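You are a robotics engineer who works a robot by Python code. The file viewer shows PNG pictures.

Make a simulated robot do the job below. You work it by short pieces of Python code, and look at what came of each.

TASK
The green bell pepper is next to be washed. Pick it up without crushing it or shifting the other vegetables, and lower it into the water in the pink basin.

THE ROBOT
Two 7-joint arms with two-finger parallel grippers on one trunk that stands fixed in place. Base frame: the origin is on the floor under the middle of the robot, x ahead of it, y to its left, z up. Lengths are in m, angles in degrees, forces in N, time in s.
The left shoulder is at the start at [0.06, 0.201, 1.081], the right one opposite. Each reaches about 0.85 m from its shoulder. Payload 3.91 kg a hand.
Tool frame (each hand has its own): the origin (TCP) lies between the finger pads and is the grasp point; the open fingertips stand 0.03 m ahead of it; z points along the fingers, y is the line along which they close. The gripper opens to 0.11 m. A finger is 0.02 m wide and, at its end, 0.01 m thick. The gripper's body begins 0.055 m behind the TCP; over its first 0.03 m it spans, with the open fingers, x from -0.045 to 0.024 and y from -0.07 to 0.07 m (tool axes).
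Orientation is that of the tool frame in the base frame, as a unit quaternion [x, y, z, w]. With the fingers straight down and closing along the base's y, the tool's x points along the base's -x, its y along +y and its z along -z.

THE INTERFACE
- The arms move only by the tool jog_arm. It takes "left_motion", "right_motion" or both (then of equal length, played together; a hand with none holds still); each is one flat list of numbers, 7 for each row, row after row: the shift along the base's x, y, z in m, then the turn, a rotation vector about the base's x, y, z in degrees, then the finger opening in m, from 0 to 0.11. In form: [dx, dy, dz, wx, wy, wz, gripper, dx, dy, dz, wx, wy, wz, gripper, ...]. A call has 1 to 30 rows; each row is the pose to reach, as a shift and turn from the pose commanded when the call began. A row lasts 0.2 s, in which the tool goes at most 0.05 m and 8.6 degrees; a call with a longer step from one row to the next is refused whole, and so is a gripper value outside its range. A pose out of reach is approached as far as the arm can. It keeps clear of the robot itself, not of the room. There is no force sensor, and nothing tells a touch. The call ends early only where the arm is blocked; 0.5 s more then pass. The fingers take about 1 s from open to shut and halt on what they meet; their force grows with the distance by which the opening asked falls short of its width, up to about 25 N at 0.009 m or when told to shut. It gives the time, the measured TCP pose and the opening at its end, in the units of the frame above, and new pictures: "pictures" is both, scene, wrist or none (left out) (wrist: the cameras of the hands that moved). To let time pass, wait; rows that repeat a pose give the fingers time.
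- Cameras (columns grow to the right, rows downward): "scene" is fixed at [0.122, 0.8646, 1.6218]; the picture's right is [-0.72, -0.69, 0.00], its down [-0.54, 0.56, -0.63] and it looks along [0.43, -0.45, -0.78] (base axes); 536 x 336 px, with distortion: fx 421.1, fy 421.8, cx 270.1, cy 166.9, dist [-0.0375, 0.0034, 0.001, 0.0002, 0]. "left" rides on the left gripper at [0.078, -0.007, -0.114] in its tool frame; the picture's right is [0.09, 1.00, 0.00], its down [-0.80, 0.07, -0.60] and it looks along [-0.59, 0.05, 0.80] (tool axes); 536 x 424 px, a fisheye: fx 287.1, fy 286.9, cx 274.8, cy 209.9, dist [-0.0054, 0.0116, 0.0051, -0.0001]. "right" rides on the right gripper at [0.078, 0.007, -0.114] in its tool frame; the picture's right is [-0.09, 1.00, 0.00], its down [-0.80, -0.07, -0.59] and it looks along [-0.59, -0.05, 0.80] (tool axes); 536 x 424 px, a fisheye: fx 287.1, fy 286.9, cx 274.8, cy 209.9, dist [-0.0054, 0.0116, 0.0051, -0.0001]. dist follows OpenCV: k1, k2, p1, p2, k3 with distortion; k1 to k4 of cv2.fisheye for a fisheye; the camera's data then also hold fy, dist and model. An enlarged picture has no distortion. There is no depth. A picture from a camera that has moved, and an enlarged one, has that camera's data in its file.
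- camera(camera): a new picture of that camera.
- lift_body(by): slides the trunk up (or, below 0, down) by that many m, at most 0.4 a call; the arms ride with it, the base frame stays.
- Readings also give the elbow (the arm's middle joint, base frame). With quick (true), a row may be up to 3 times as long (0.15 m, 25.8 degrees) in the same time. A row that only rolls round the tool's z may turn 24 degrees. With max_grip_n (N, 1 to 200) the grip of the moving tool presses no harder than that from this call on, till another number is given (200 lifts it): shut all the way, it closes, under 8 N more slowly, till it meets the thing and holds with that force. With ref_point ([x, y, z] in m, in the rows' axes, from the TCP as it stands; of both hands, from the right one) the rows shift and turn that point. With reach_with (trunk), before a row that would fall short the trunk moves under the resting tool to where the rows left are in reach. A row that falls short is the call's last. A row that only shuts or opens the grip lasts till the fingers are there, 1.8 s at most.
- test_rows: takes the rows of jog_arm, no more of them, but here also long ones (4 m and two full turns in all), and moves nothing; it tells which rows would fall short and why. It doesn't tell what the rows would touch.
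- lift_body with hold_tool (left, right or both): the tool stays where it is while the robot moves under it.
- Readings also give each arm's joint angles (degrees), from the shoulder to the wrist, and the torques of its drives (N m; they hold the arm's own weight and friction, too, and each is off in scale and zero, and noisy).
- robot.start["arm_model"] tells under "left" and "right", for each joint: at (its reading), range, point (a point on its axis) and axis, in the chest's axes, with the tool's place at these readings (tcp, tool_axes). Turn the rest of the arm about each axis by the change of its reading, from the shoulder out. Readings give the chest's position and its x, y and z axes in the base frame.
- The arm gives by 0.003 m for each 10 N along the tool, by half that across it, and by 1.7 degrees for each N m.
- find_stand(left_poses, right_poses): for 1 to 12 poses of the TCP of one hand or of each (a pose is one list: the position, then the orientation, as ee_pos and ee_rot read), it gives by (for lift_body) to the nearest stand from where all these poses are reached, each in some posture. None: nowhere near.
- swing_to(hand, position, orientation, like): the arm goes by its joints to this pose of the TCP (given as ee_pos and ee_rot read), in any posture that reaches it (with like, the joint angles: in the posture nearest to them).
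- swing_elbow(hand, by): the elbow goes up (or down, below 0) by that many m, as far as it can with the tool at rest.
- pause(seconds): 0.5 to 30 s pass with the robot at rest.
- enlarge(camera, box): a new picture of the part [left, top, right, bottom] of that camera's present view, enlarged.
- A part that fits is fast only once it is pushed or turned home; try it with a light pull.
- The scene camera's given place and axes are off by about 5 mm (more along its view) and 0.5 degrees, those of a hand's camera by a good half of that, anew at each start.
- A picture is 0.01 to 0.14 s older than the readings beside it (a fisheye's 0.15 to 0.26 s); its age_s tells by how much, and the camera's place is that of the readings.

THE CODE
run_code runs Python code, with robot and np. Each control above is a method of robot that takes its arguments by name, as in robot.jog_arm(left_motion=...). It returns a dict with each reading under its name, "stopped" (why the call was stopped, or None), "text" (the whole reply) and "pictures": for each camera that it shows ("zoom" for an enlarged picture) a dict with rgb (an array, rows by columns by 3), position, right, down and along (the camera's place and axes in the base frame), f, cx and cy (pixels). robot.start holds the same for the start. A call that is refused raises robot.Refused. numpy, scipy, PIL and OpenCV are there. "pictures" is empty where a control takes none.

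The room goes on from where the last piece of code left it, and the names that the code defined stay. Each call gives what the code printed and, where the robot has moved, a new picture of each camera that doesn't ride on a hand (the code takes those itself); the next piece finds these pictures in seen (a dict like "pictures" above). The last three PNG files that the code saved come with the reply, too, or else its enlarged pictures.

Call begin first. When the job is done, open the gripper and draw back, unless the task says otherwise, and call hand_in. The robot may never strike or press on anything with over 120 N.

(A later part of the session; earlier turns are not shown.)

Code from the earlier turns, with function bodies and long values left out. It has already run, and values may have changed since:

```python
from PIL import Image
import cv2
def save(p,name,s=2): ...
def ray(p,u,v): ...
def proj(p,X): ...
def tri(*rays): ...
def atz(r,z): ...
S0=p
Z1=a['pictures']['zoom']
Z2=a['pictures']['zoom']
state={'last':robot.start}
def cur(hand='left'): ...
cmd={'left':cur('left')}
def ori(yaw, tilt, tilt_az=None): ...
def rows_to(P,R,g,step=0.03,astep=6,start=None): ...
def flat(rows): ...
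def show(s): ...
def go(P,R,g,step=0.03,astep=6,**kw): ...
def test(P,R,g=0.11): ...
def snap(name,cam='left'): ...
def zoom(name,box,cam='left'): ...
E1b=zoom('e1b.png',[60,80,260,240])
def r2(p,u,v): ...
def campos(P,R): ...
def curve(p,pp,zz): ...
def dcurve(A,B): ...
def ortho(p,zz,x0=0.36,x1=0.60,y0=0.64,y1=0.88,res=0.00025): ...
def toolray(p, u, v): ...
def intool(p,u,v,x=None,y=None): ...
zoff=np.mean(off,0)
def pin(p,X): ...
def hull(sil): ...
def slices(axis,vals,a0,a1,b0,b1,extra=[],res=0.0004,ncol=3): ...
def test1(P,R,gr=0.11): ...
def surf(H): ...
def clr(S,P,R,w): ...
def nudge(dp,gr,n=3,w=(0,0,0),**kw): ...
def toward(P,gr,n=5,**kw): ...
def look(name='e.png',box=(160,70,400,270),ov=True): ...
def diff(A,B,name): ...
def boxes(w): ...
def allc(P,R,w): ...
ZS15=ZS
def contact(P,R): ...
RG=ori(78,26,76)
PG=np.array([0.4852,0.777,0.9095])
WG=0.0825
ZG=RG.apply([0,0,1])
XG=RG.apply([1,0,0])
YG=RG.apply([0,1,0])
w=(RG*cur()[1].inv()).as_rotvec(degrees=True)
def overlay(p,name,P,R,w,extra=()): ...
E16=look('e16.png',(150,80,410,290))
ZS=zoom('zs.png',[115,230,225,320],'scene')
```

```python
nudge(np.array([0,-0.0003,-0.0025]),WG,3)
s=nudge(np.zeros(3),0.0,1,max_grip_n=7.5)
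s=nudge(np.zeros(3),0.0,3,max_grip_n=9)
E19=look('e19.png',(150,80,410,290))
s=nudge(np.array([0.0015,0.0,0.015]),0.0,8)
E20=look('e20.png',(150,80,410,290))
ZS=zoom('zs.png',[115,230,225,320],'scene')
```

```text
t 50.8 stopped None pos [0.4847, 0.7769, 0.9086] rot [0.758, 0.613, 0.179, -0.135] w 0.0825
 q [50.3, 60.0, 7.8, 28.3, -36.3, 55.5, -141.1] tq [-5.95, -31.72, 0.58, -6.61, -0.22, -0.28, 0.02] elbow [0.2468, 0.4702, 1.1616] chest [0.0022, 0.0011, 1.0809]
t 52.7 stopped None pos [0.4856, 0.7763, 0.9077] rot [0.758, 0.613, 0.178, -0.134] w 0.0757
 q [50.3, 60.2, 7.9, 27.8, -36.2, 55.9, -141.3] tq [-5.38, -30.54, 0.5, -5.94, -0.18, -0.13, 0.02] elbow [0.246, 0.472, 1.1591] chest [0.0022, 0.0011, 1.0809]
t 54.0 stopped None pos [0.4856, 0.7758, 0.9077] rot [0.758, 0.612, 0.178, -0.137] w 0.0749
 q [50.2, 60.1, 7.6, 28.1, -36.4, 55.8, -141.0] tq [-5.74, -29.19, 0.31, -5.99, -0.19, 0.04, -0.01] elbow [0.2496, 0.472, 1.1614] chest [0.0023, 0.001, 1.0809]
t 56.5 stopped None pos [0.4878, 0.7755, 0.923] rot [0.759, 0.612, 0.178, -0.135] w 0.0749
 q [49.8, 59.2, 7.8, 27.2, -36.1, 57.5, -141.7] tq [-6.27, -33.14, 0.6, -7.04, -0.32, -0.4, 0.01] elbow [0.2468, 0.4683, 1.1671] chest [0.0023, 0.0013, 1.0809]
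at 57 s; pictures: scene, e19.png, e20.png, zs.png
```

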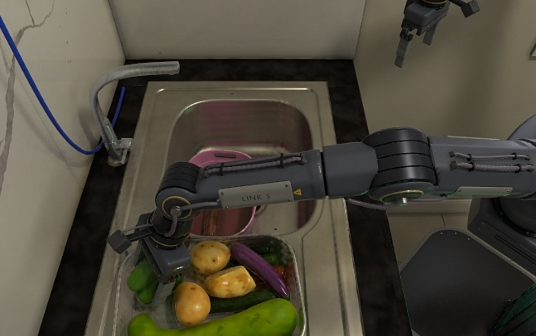

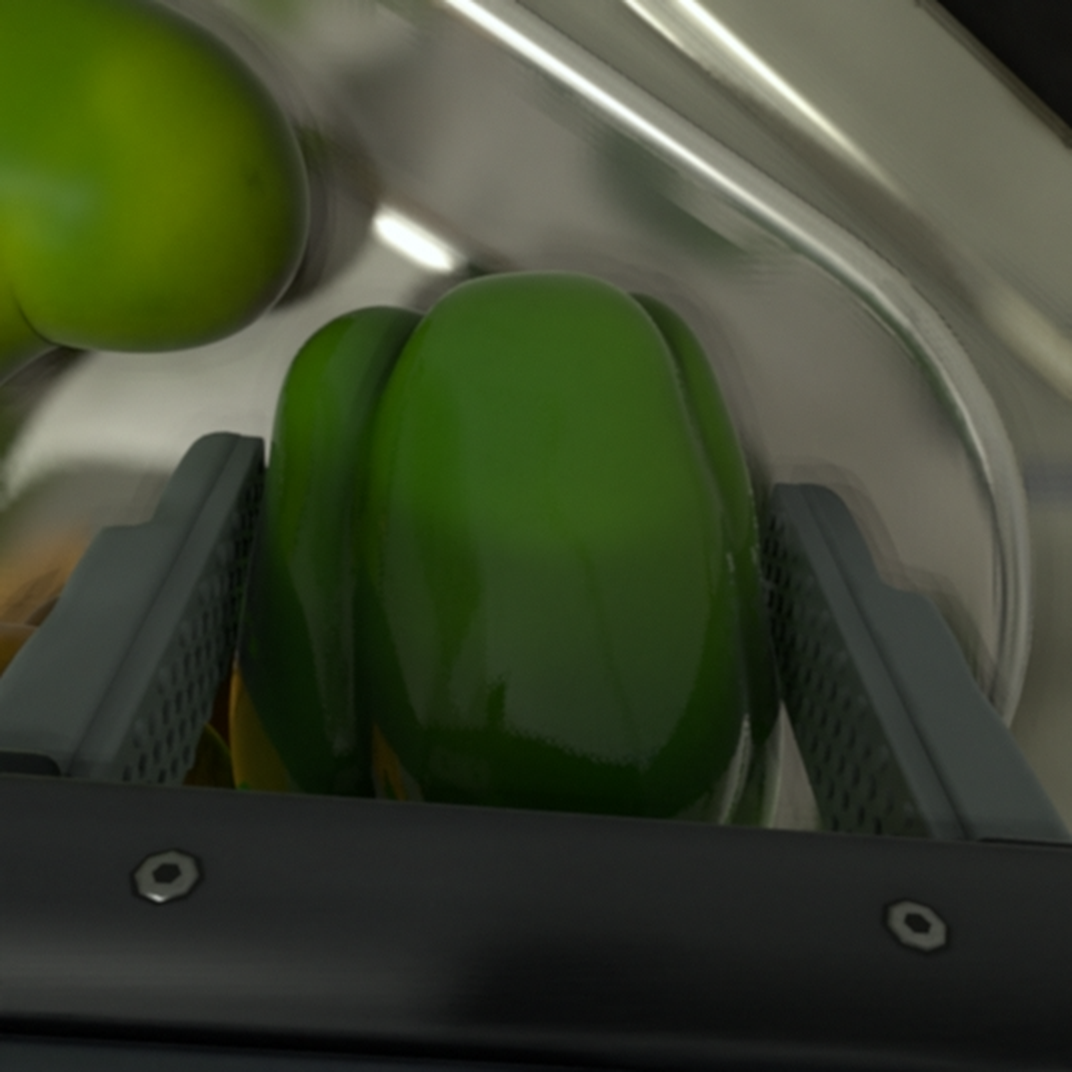

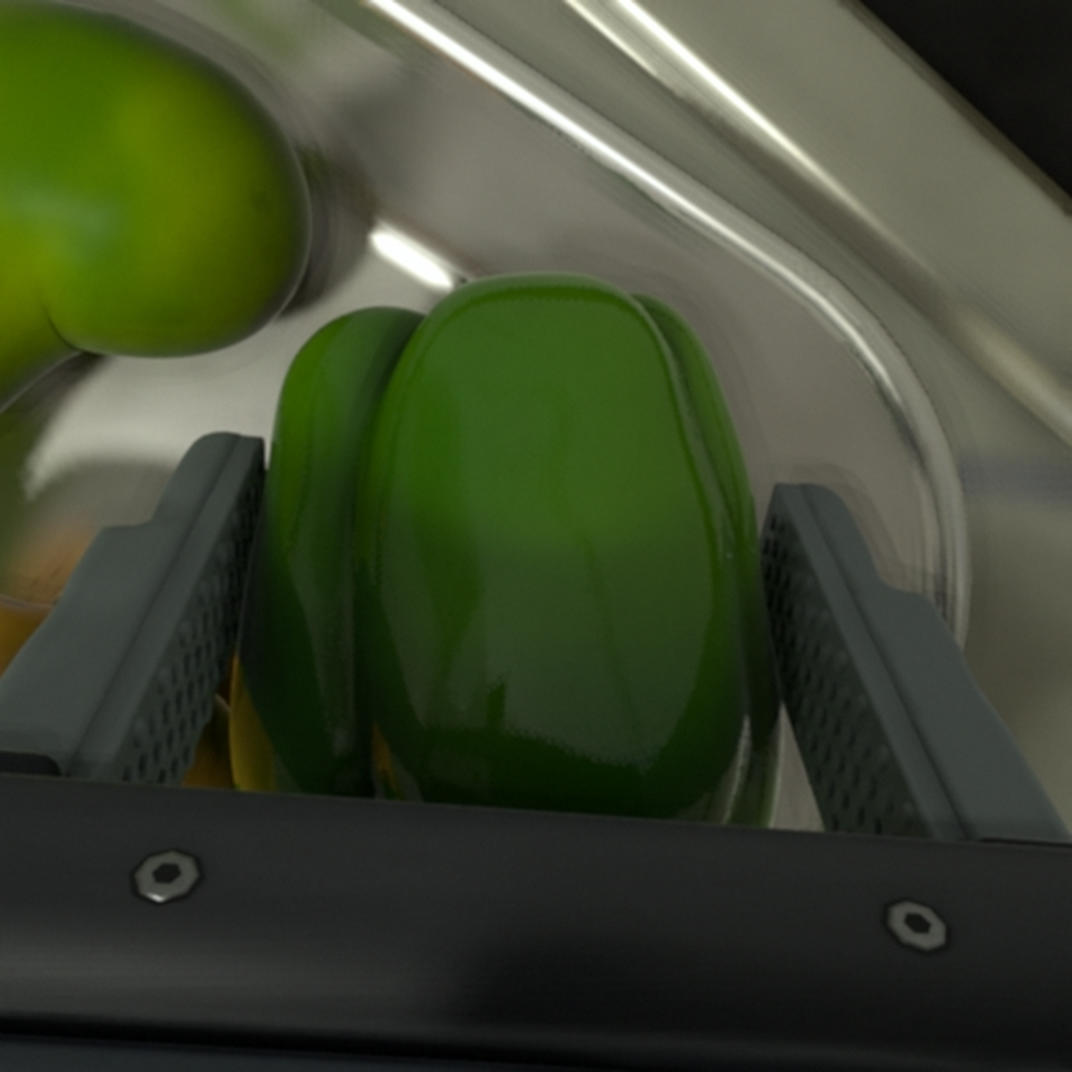

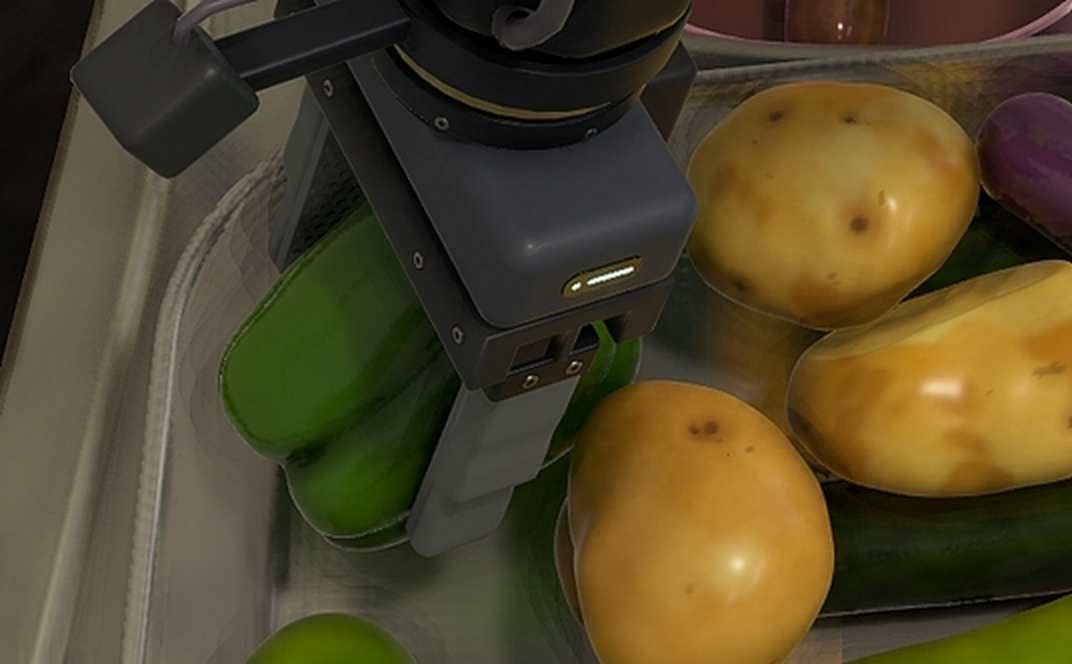

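```python
s=nudge(np.array([0.002,0.0,0.03]),0.0,8)
s=nudge(np.array([0.0,-0.025,0.05]),0.0,8)
E21=look('e21.png',(150,80,410,290))
ZS=zoom('zs.png',[115,230,225,320],'scene')
# basin geometry from the earlier scene and hand pictures
bZ=[(300,280),(320,215),(350,155),(410,105),(480,85),(560,86),(650,97),(710,125),(748,175),(762,240),(757,320),(748,400),(730,470),(700,525),(650,565),(600,582)]
bZ2=[(300,280),(282,360),(274,440),(285,500),(320,550),(380,575)]
bE=[(370,820),(300,778),(255,725),(240,665),(258,605),(310,540),(380,470),(460,410),(530,385),(600,381),(680,400),(750,447),(820,505),(880,570),(908,635),(897,705),(850,755),(760,820),(640,882)]
def r2z(p,u,v): # scene pictures, corrected by the landmark offset
    k=p['f']/Z1['f']; return r2(p,u-zoff[0]*k,v-zoff[1]*k)
for zz in np.arange(0.74,0.86,0.01):
    cz=np.array([atz(r2z(Z2,*q),zz)[:2] for q in bZ[::-1]+bZ2[1:]]); ce=curve(E1b,bE,zz)
    cz=np.r_[cz,cz[:1]]
    print(round(zz,2),dcurve(ce,cz).mean().round(4))
print('slot end',tri(r2z(Z2,631,123),r2(E1b,346,766)))
print('carrot tip',tri(r2z(Z2,537,290),r2(E1b,535,650)))
print('dot on sink floor',tri(r2z(Z2,857,542),r2(E1b,382,231)))
wZ=[(345,540),(347,450),(370,350),(410,290),(470,250),(530,240),(600,243),(670,265),(715,320),(725,400)]
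wE=[(490,688),(420,635),(385,580),(390,520),(430,470)];wE2=[(745,685),(800,645),(850,600),(868,570)]
for zz in np.arange(0.68,0.78,0.01):
    cz=np.array([atz(r2z(Z2,*q),zz)[:2] for q in wZ]); print('water',round(zz,2),dcurve(curve(E1b,wE[:4],zz),cz).mean().round(4),dcurve(curve(E1b,wE2[:3],zz),cz).mean().round(4))
```

```text
t 59.0 stopped None pos [0.4896, 0.7756, 0.953] rot [0.759, 0.612, 0.178, -0.135] w 0.0749
 q [48.7, 58.2, 8.2, 23.9, -35.6, 61.7, -143.3] tq [-6.37, -33.43, 0.61, -7.0, -0.33, -0.41, 0.02] elbow [0.2504, 0.4663, 1.1726] chest [0.0024, 0.0013, 1.0809]
t 61.6 stopped None pos [0.4893, 0.7526, 1.0032] rot [0.759, 0.612, 0.178, -0.135] w 0.0749
 q [46.5, 49.8, 7.3, 32.6, -36.0, 62.8, -140.3] tq [-6.2, -31.7, 0.98, -7.33, -0.34, -0.39, 0.02] elbow [0.2375, 0.4517, 1.2233] chest [0.0023, 0.0012, 1.0809]
0.74 0.0079
0.75 0.0066
0.76 0.0052
0.77 0.004
0.78 0.003
0.79 0.0024
0.8 0.0025
0.81 0.0031
0.82 0.0039
0.83 0.0047
0.84 0.0056
0.85 0.0066
slot end (array([0.6727, 0.4078, 0.7763]), [0.002, 0.002])
carrot tip (array([0.7404, 0.4233, 0.5974]), [0.0016, 0.0016])
dot on sink floor (array([0.4854, 0.4526, 0.6797]), [0.001, 0.001])
water 0.68 0.001 0.0034
water 0.69 0.0014 0.003
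water 0.7 0.0019 0.004
water 0.71 0.0022 0.0051
water 0.72 0.0027 0.0064
water 0.73 0.0032 0.0078
water 0.74 0.0038 0.0094
water 0.75 0.0043 0.0111
water 0.76 0.005 0.0128
water 0.77 0.0056 0.0145
at 62 s; pictures: scene, e21.png, zs.png
```

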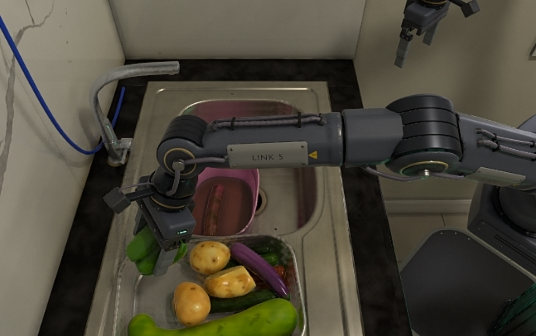

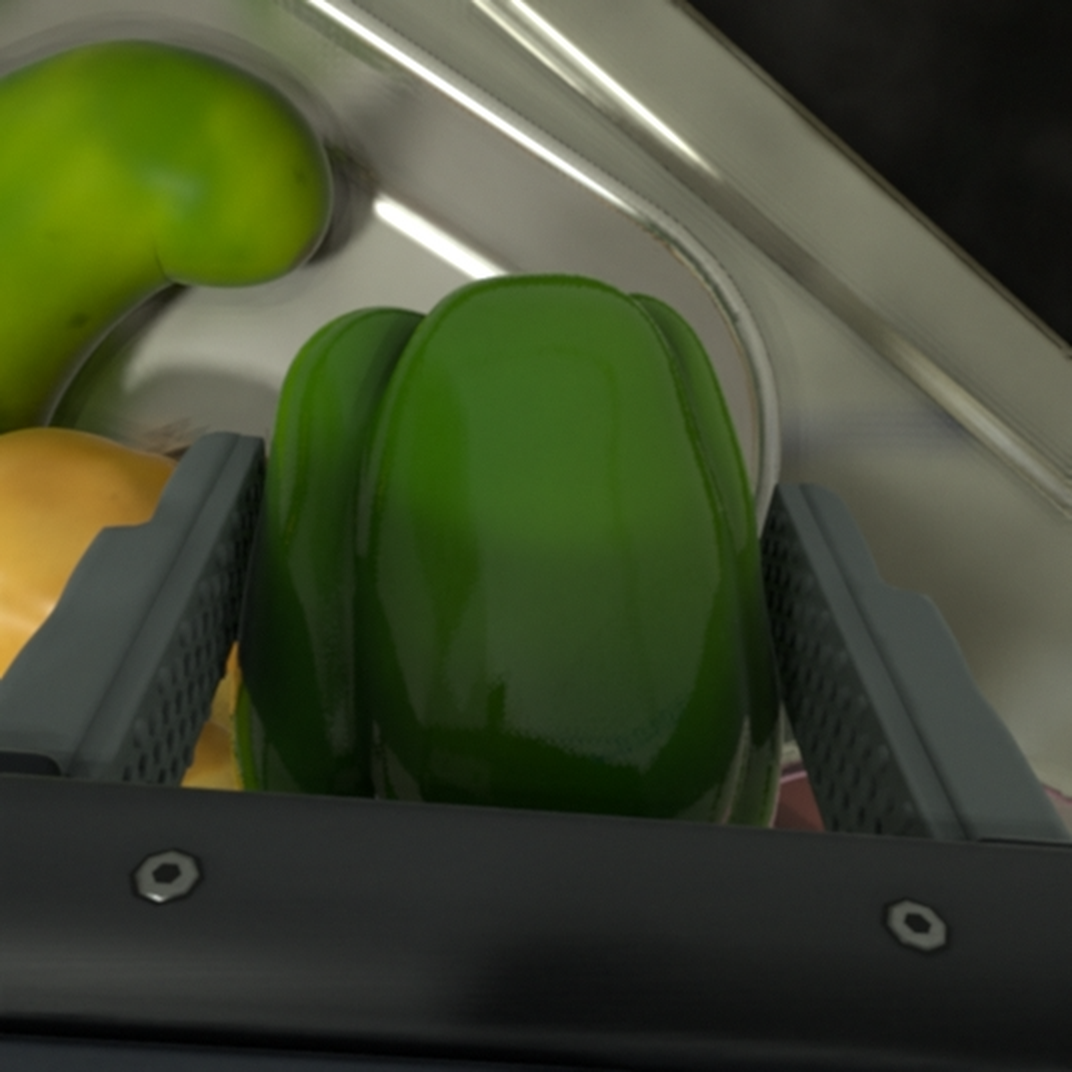

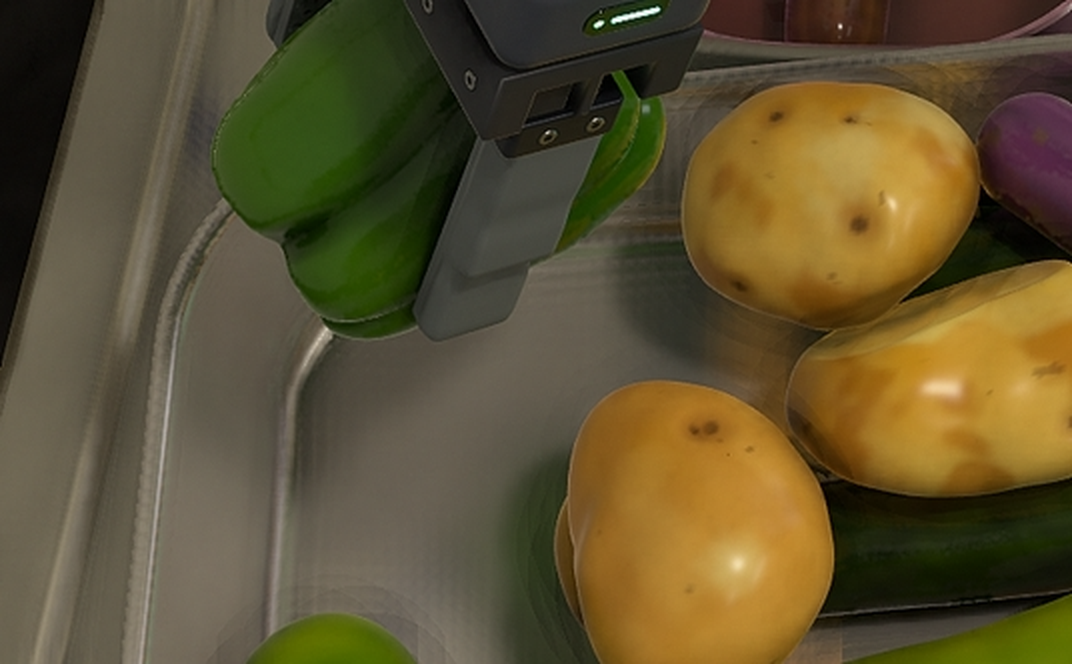

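```python
cmd['right']=cur('right')
def go_r(P,R,**kw):
    rows=rows_to(P,R,0.11,0.03,6,start=cmd['right'])
    t=robot.test_rows(right_motion=flat(rows))['text']; print(t)
    if 'every row' not in t: return
    s=robot.jog_arm(right_motion=flat(rows),**kw); state['last']=s; cmd['right']=(np.array(P,float),R)
    print(s['stopped'],s['right_ee_pos'],s['right_ee_rot'],s['right_joint angles'],s['left_width'],s['left_ee_pos']); return s
go_r([0.47,0.13,1.10],ori(245,35,65))
robot.pause(seconds=0.5)
R1=snap('r.png','right')
```

```text
every row is in reach
None [0.4708, 0.1293, 1.0996] [-0.512, 0.804, 0.162, 0.255] [-15.2, 38.9, 32.9, 89.9, -30.5, 40.2, -8.3] 0.0749 [0.4892, 0.7526, 1.0031]
at 65 s; pictures: scene, r.png
```

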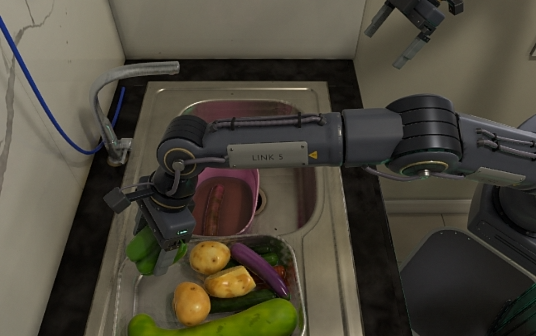

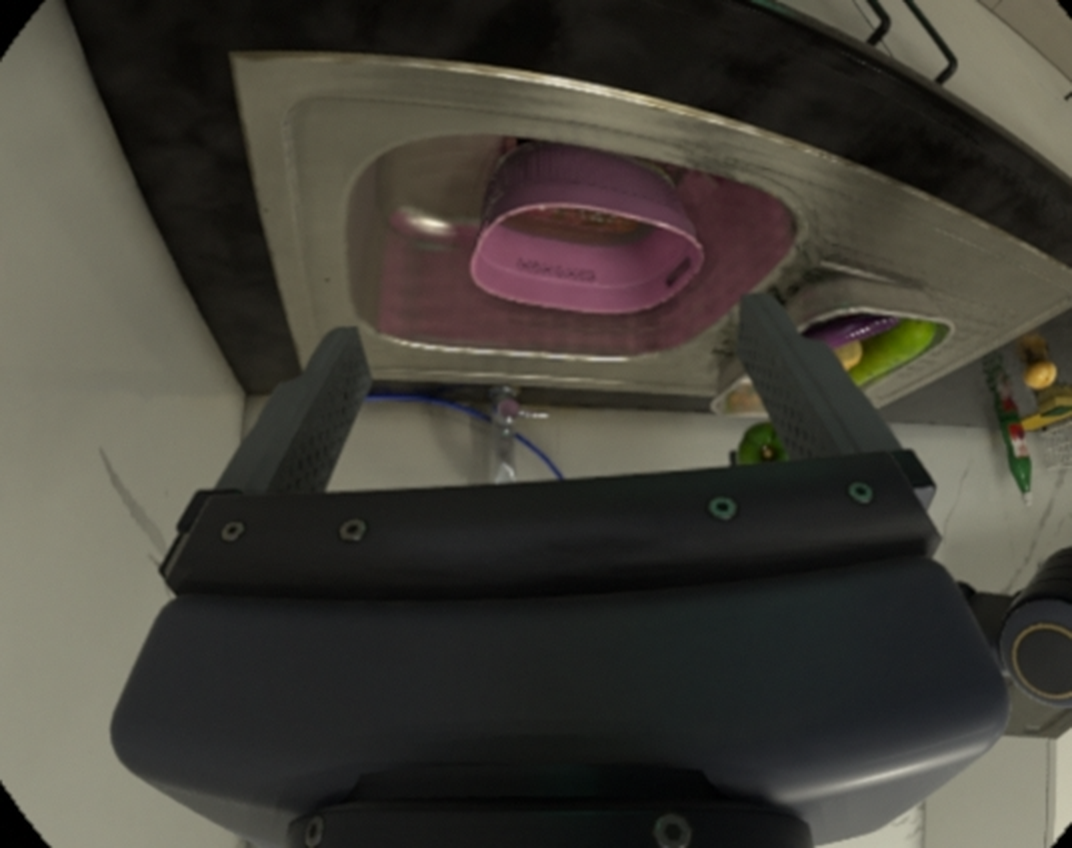

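```python
RB=zoom('rb.png',[165,55,405,190],'right')
go_r([0.48,0.17,1.15],ori(245,62,65))
robot.pause(seconds=0.5)
R2=snap('r.png','right')
```

```text
every row is in reach
None [0.4779, 0.1699, 1.15] [-0.46, 0.723, 0.279, 0.434] [-9.1, 38.3, 38.5, 97.2, -29.7, 10.1, -9.9] 0.0749 [0.4892, 0.7526, 1.0031]
at 68 s; pictures: scene, rb.png, r.png
```

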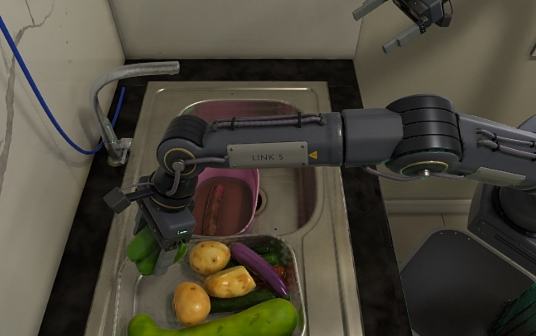

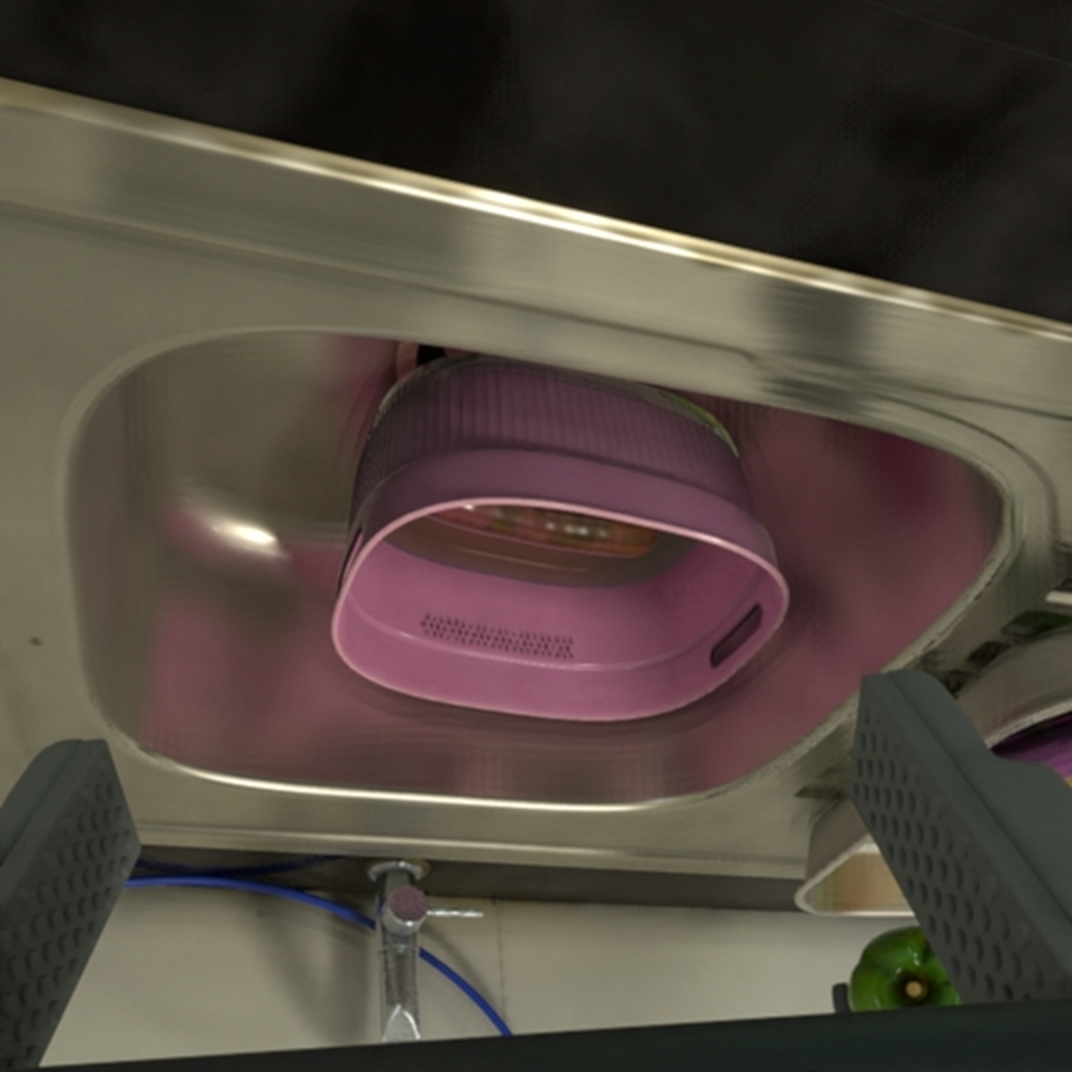

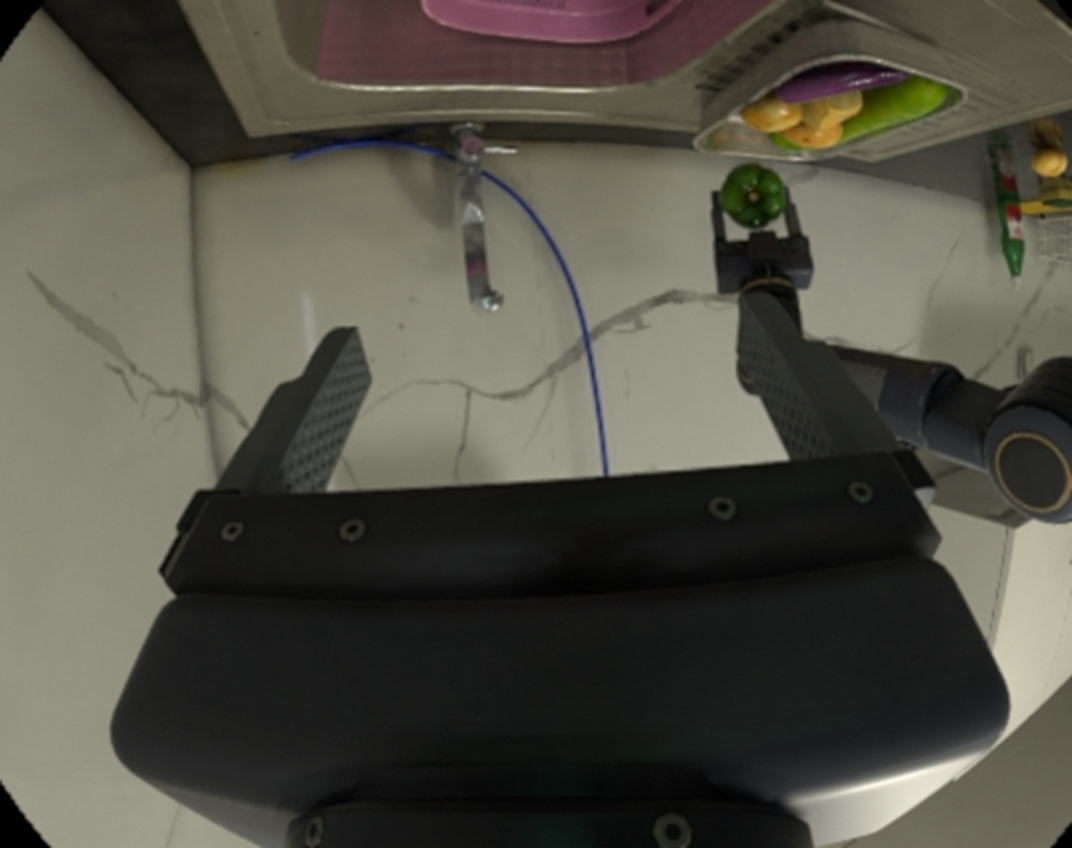

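```python
RP=zoom('rp.png',[335,60,425,160],'right')
print('spout',tri(r2z(S0,356,134),r2(R2,492,301)))
print('tap base',tri(r2z(S0,230,322),r2(RB,398,872)))
bR=[(335,630),(345,590),(375,540),(420,510),(480,499),(560,504),(650,520),(720,543),(770,570),(786,600),(770,635),(720,685),(670,710),(610,720),(520,714),(430,699),(370,678),(343,655)]
for zz in np.arange(0.77,0.84,0.005):
    cr=curve(RB,bR+bR[:1],zz)
    cz=np.array([atz(r2z(Z2,*q),zz)[:2] for q in bZ[::-1]+bZ2[1:]]); ce=curve(E1b,bE,zz)
    print(round(zz,3),dcurve(ce,cr).mean().round(4),dcurve(cz,cr).mean().round(4))
wR=[(387,541),(420,558),(480,573),(550,583),(610,586),(660,574),(690,550)]
for zz in np.arange(0.68,0.78,0.01):
    cz=np.array([atz(r2z(Z2,*q),zz)[:2] for q in wZ]); cr=curve(RB,wR,zz); print('water',round(zz,2),dcurve(cr[:4],cz).mean().round(4),dcurve(curve(E1b,wE2[:3],zz),cr).mean().round(4))
print('carrot fat end',tri(r2(E1b,785,485),r2(RB,657,542)))
print('carrot tip',tri(r2(E1b,535,650),r2(RB,440,517)),tri(r2z(Z2,537,287),r2(RB,440,517)))
print('holes',tri(r2z(Z2,360,265),r2(RB,425,625)),tri(r2z(Z2,316,475),r2(RB,572,648)))
```

```text
spout (array([0.7114, 0.5032, 1.0982]), [0.0015, 0.0015])
tap base (array([0.8254, 0.6564, 0.847 ]), [0.0002, 0.0002])
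0.77 0.0174 0.0193
0.775 0.0118 0.0139
0.78 0.0064 0.0084
0.785 0.0025 0.0031
0.79 0.0064 0.0047
0.795 0.0121 0.0099
0.8 0.0181 0.0155
0.805 0.0239 0.0212
0.81 0.0301 0.0271
0.815 0.0364 0.0331
0.82 0.0427 0.0392
0.825 0.0487 0.0451
0.83 0.0544 0.0509
0.835 0.0597 0.0566
water 0.68 0.0063 0.0063
water 0.69 0.0018 0.0024
water 0.7 0.0083 0.0115
water 0.71 0.0145 0.0212
water 0.72 0.0197 0.0317
water 0.73 0.0246 0.0425
water 0.74 0.0279 0.0537
water 0.75 0.033 0.0655
water 0.76 0.0345 0.0777
water 0.77 0.0336 0.0902
carrot fat end (array([0.5774, 0.5943, 0.6946]), [0.0006, 0.0006])
carrot tip (array([0.6647, 0.473 , 0.7127]), [0.0062, 0.0062]) (array([0.6695, 0.4724, 0.7173]), [0.0003, 0.0003])
holes (array([0.7193, 0.5308, 0.7414]), [0.0023, 0.0023]) (array([0.6509, 0.6133, 0.7375]), [0.0006, 0.0006])
at 68 s; pictures: rp.png
```

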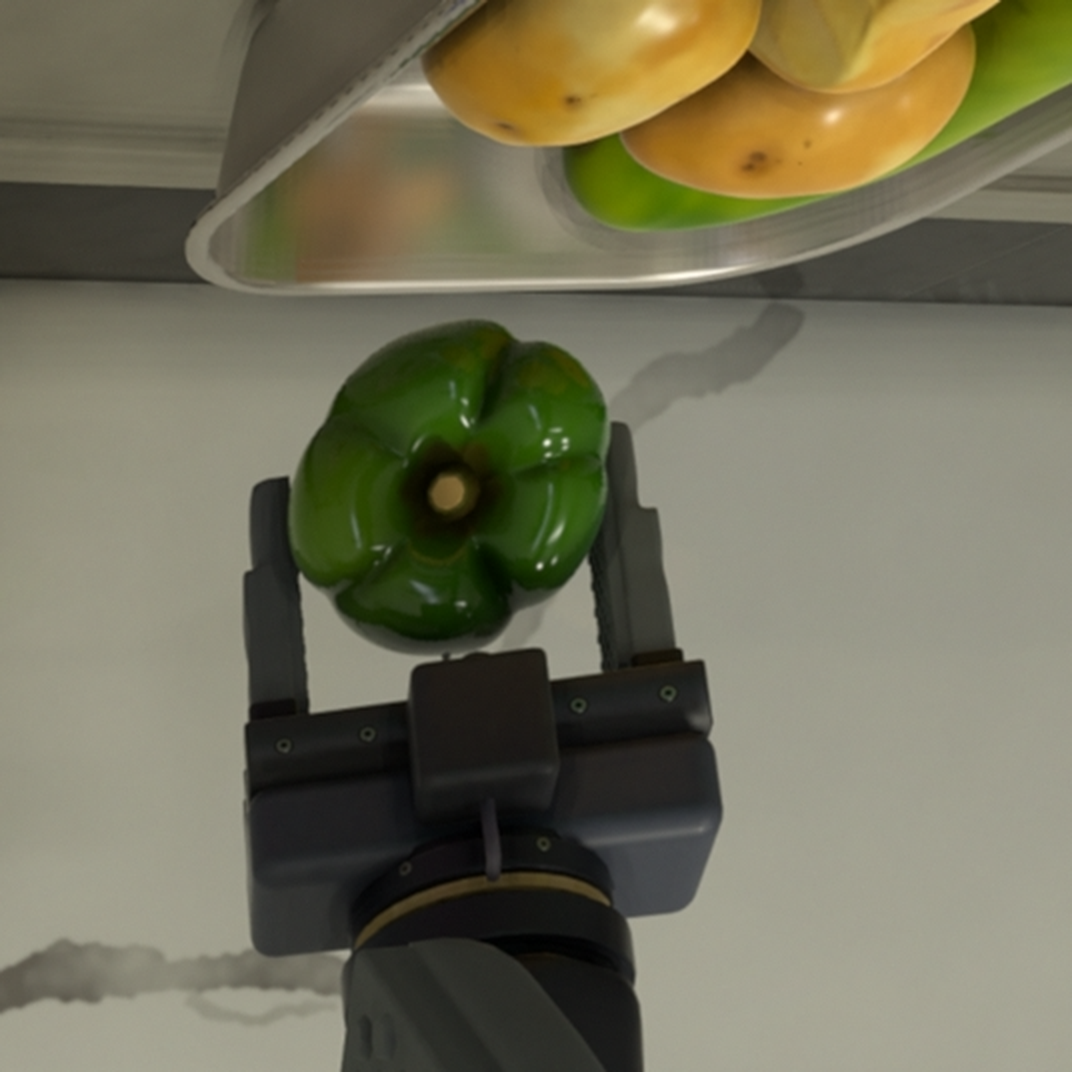

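```python
def shifted(p):
    q=dict(p); k=p['f']/Z1['f']; q['cx']=p['cx']+zoff[0]*k/2; q['cy']=p['cy']+zoff[1]*k/2; return q
Z2c=shifted(Z2)
BR=np.r_[curve(RB,bR,0.786)]
BRz=np.array([atz(r2z(Z2,*q),0.786)[:2] for q in bZ[::-1]+bZ2[1:]]); BRe=curve(E1b,bE,0.786)
sinkS=[(322,420),(325,330),(340,250),(370,208),(420,199),(500,198),(570,202),(610,235),(628,300),(636,380),(625,435),(590,465),(400,478),(350,462)]
SK=np.array([atz(r2z(S0,*q),0.848)[:2] for q in sinkS])
def draw(im,C,col,x0,y1,res,closed=True):
    cv2.polylines(im,[np.c_[(C[:,0]-x0)/res,(y1-C[:,1])/res].astype(np.int32)],closed,col,2)
for nm,pp in (('ob1.png',Z2c),('ob2.png',E1b),('ob3.png',RB)):
    im=ortho(pp,0.69,0.42,0.80,0.34,0.72,0.0004)
    draw(im,BR,(255,0,0),0.42,0.72,0.0004); draw(im,BRz,(0,255,0),0.42,0.72,0.0004,False); draw(im,BRe,(0,255,255),0.42,0.72,0.0004,False); draw(im,SK,(0,0,255),0.42,0.72,0.0004)
    Image.fromarray(im).save(nm)
print(SK.round(3))
```

```text
[[0.634 0.664]
 [0.732 0.585]
 [0.825 0.491]
 [0.858 0.414]
 [0.823 0.356]
 [0.746 0.28 ]
 [0.673 0.22 ]
 [0.593 0.23 ]
 [0.505 0.3  ]
 [0.421 0.385]
 [0.384 0.449]
 [0.386 0.503]
 [0.518 0.651]
 [0.57  0.676]]
at 68 s; pictures: ob1.png, ob2.png, ob3.png
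```

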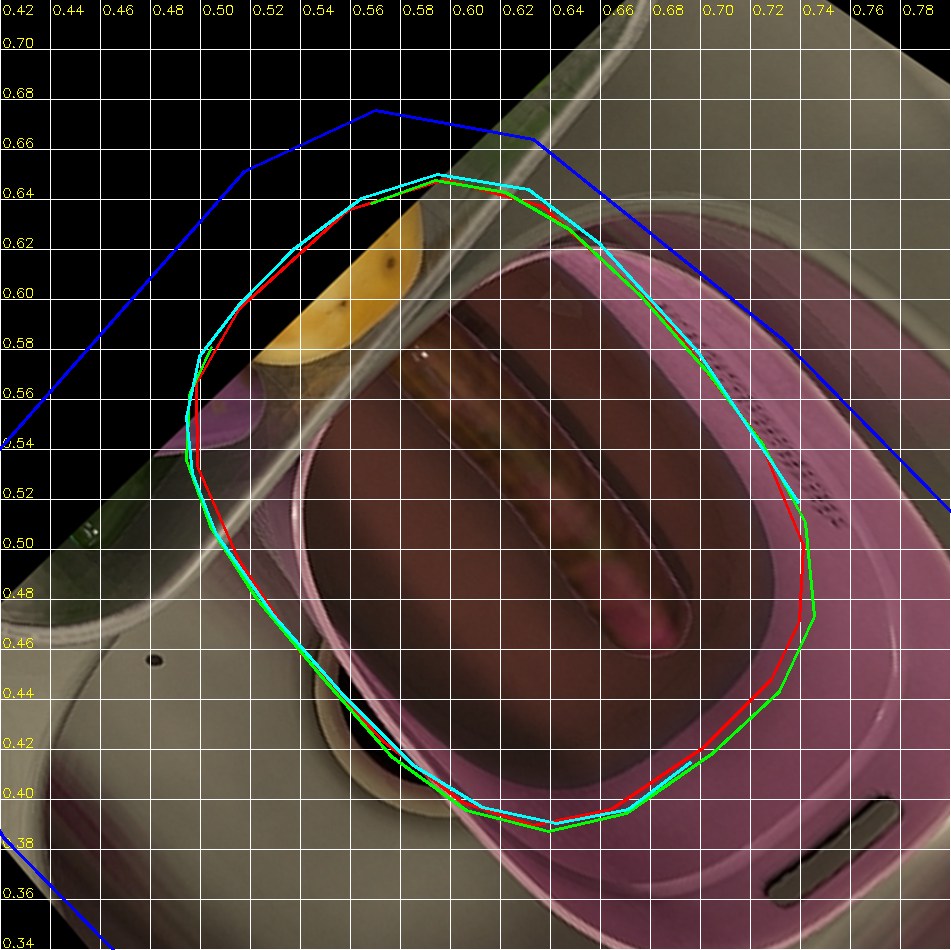

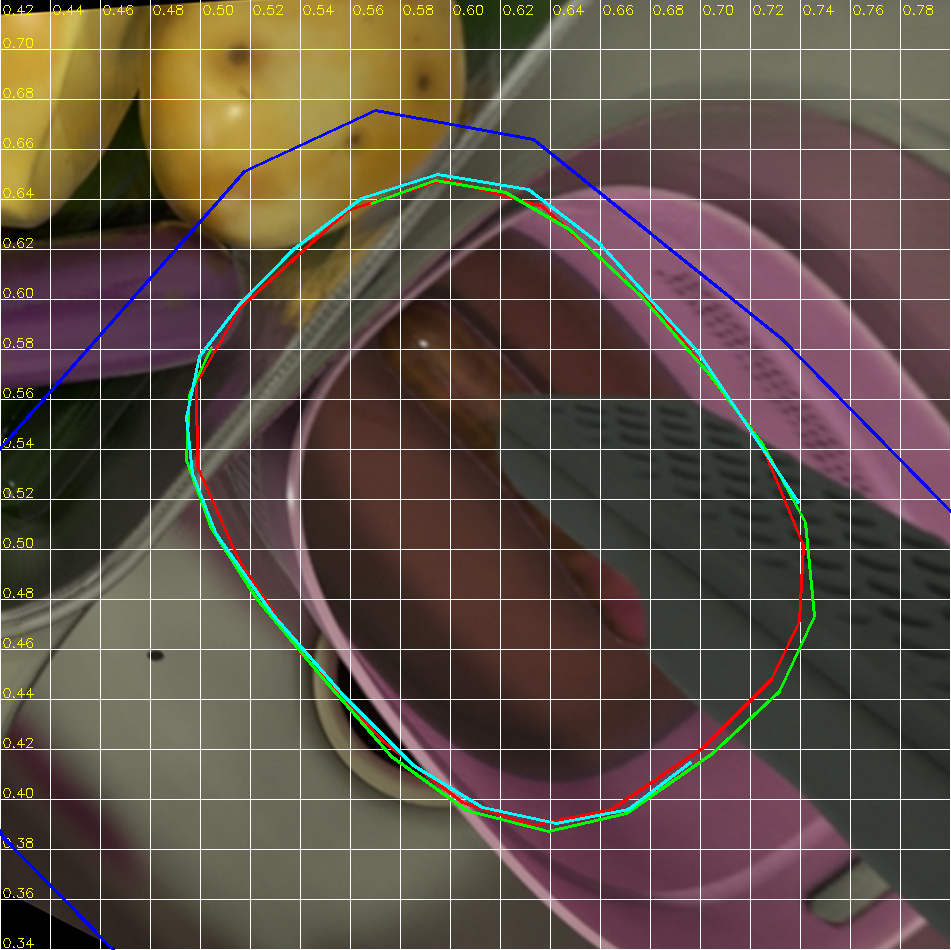

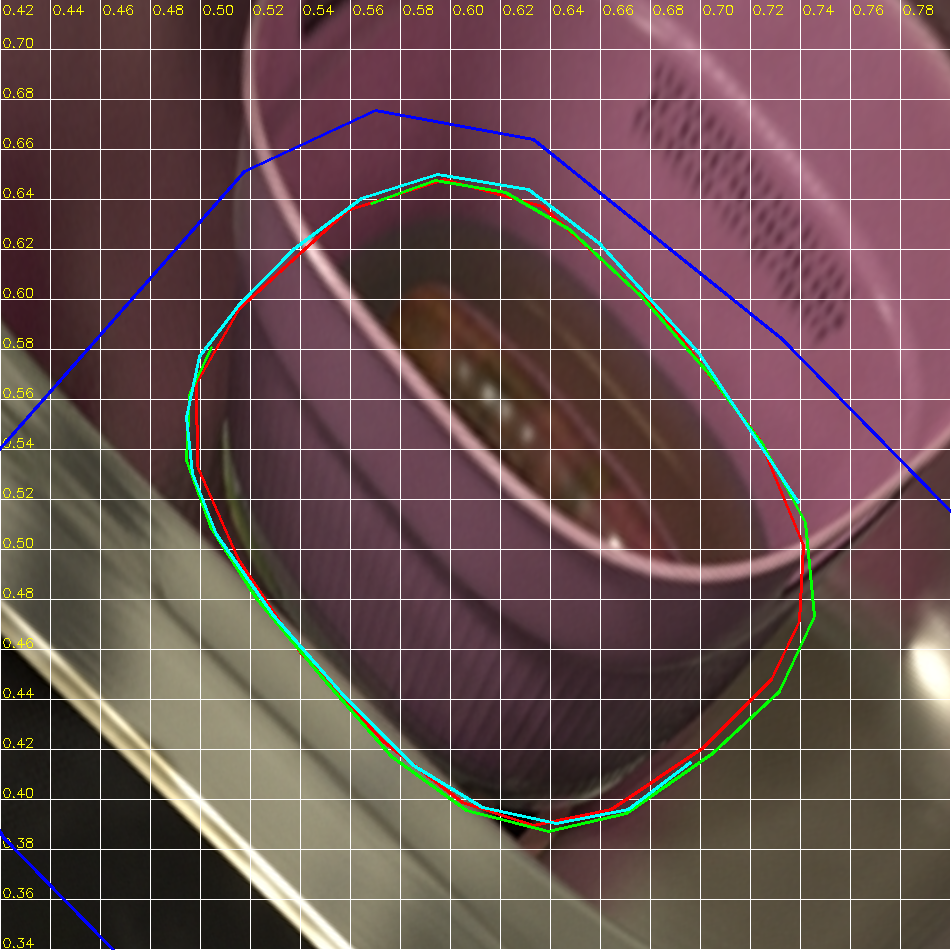

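```python
cmd['left']=cur()
C=np.array([0.619,0.519,0]);U=np.array([0.636,-0.772,0]);Vv=np.array([0.772,0.636,0])
def uvz(u,v,zz): return C+u*U+v*Vv+[0,0,zz]
RD=ori(39.5,8)
way=[(np.array([0.495,0.735,1.03]),RG),(np.array([0.54,0.55,1.03]),RD),(uvz(-0.01,-0.045,0.89),RD),(uvz(0,-0.04,0.80),RD),(uvz(0,-0.04,0.72),RD)]
p0,R0_=cmd['left']
rows=[[*(P-p0),*(R*R0_.inv()).as_rotvec(degrees=True),0.0] for P,R in way]
t=robot.test_rows(left_motion=flat(rows)); print(t['text'])
if 'every row' in t['text']:
    go(*way[0],0.0,step=0.008)
    go(*way[1],0.0,step=0.012,astep=3)
    L=snap('l.png')
```

```text
every row is in reach
t 69.1 stopped None pos [0.4937, 0.7337, 1.0294] rot [0.757, 0.613, 0.181, -0.136] w 0.0749
 q [44.2, 46.0, 6.8, 36.0, -36.6, 63.9, -138.2] tq [-5.79, -30.56, 1.19, -7.43, -0.34, -0.31, -0.01] elbow [0.2327, 0.441, 1.2443] chest [0.0023, 0.0009, 1.0809]
 err 0.0019 0.17
t 72.7 stopped None pos [0.5398, 0.548, 1.0292] rot [0.939, 0.338, 0.066, -0.023] w 0.0749
 q [37.4, 39.1, 17.3, 53.2, -31.7, 73.4, -161.9] tq [-6.33, -27.57, 3.32, -6.61, 0.04, -0.06, 0.0] elbow [0.231, 0.4127, 1.2816] chest [0.0023, 0.001, 1.0794]
 err 0.0022 0.12
at 73 s; pictures: scene, l.png
```

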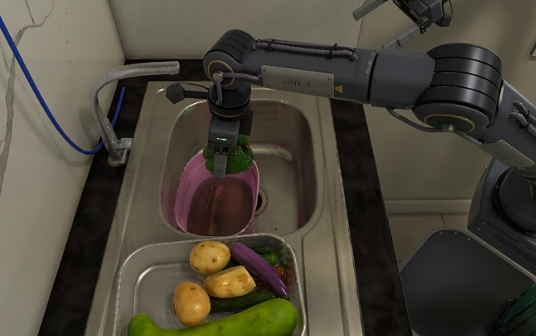

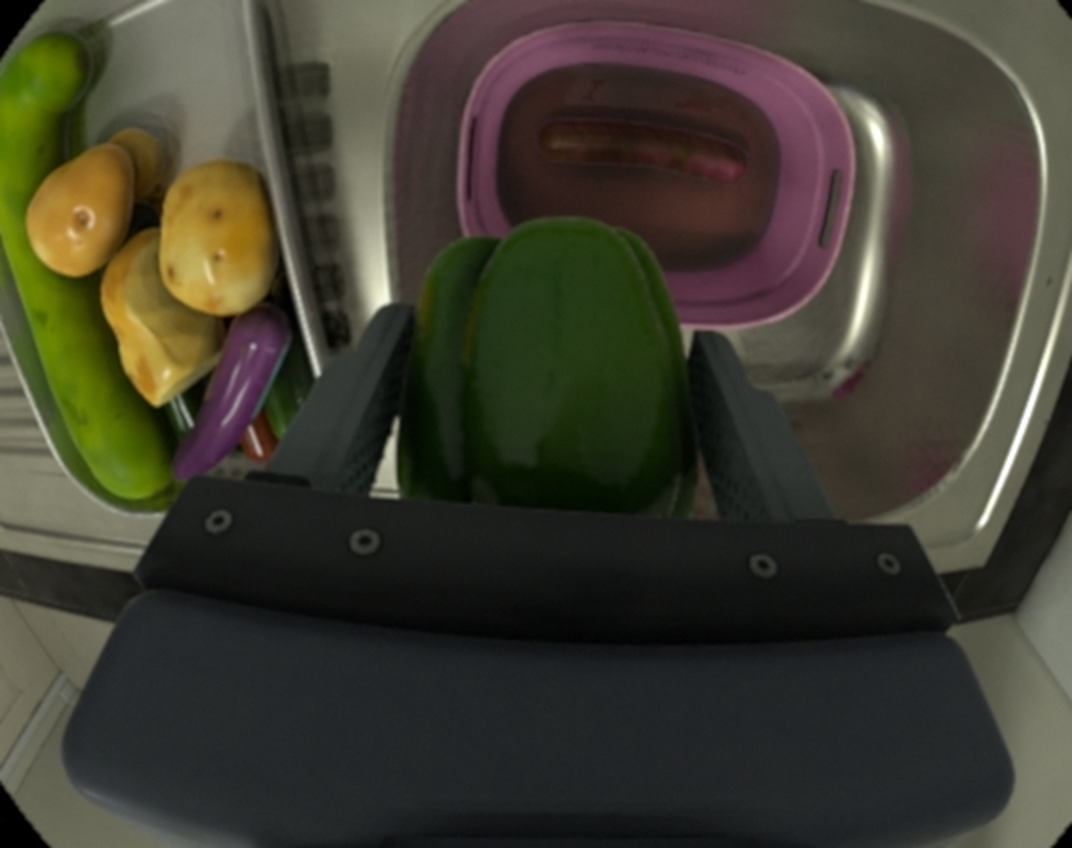

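```python
B1=zoom('b1.png',[220,5,435,170])
go(*way[2],0.0,step=0.012)
robot.pause(seconds=0.5)
L=snap('l.png')
B2=zoom('b2.png',[150,0,420,200])
```

```text
t 75.6 stopped None pos [0.5783, 0.4964, 0.8908] rot [0.938, 0.339, 0.069, -0.024] w 0.0749
 q [33.8, 51.3, 13.6, 59.3, -36.2, 57.0, -151.6] tq [-7.61, -29.85, 3.4, -5.61, -0.1, -0.14, 0.06] elbow [0.2777, 0.4117, 1.2295] chest [0.0025, 0.0009, 1.0794]
 err 0.0019 0.46
at 76 s; pictures: scene, b1.png, l.png, b2.png
```

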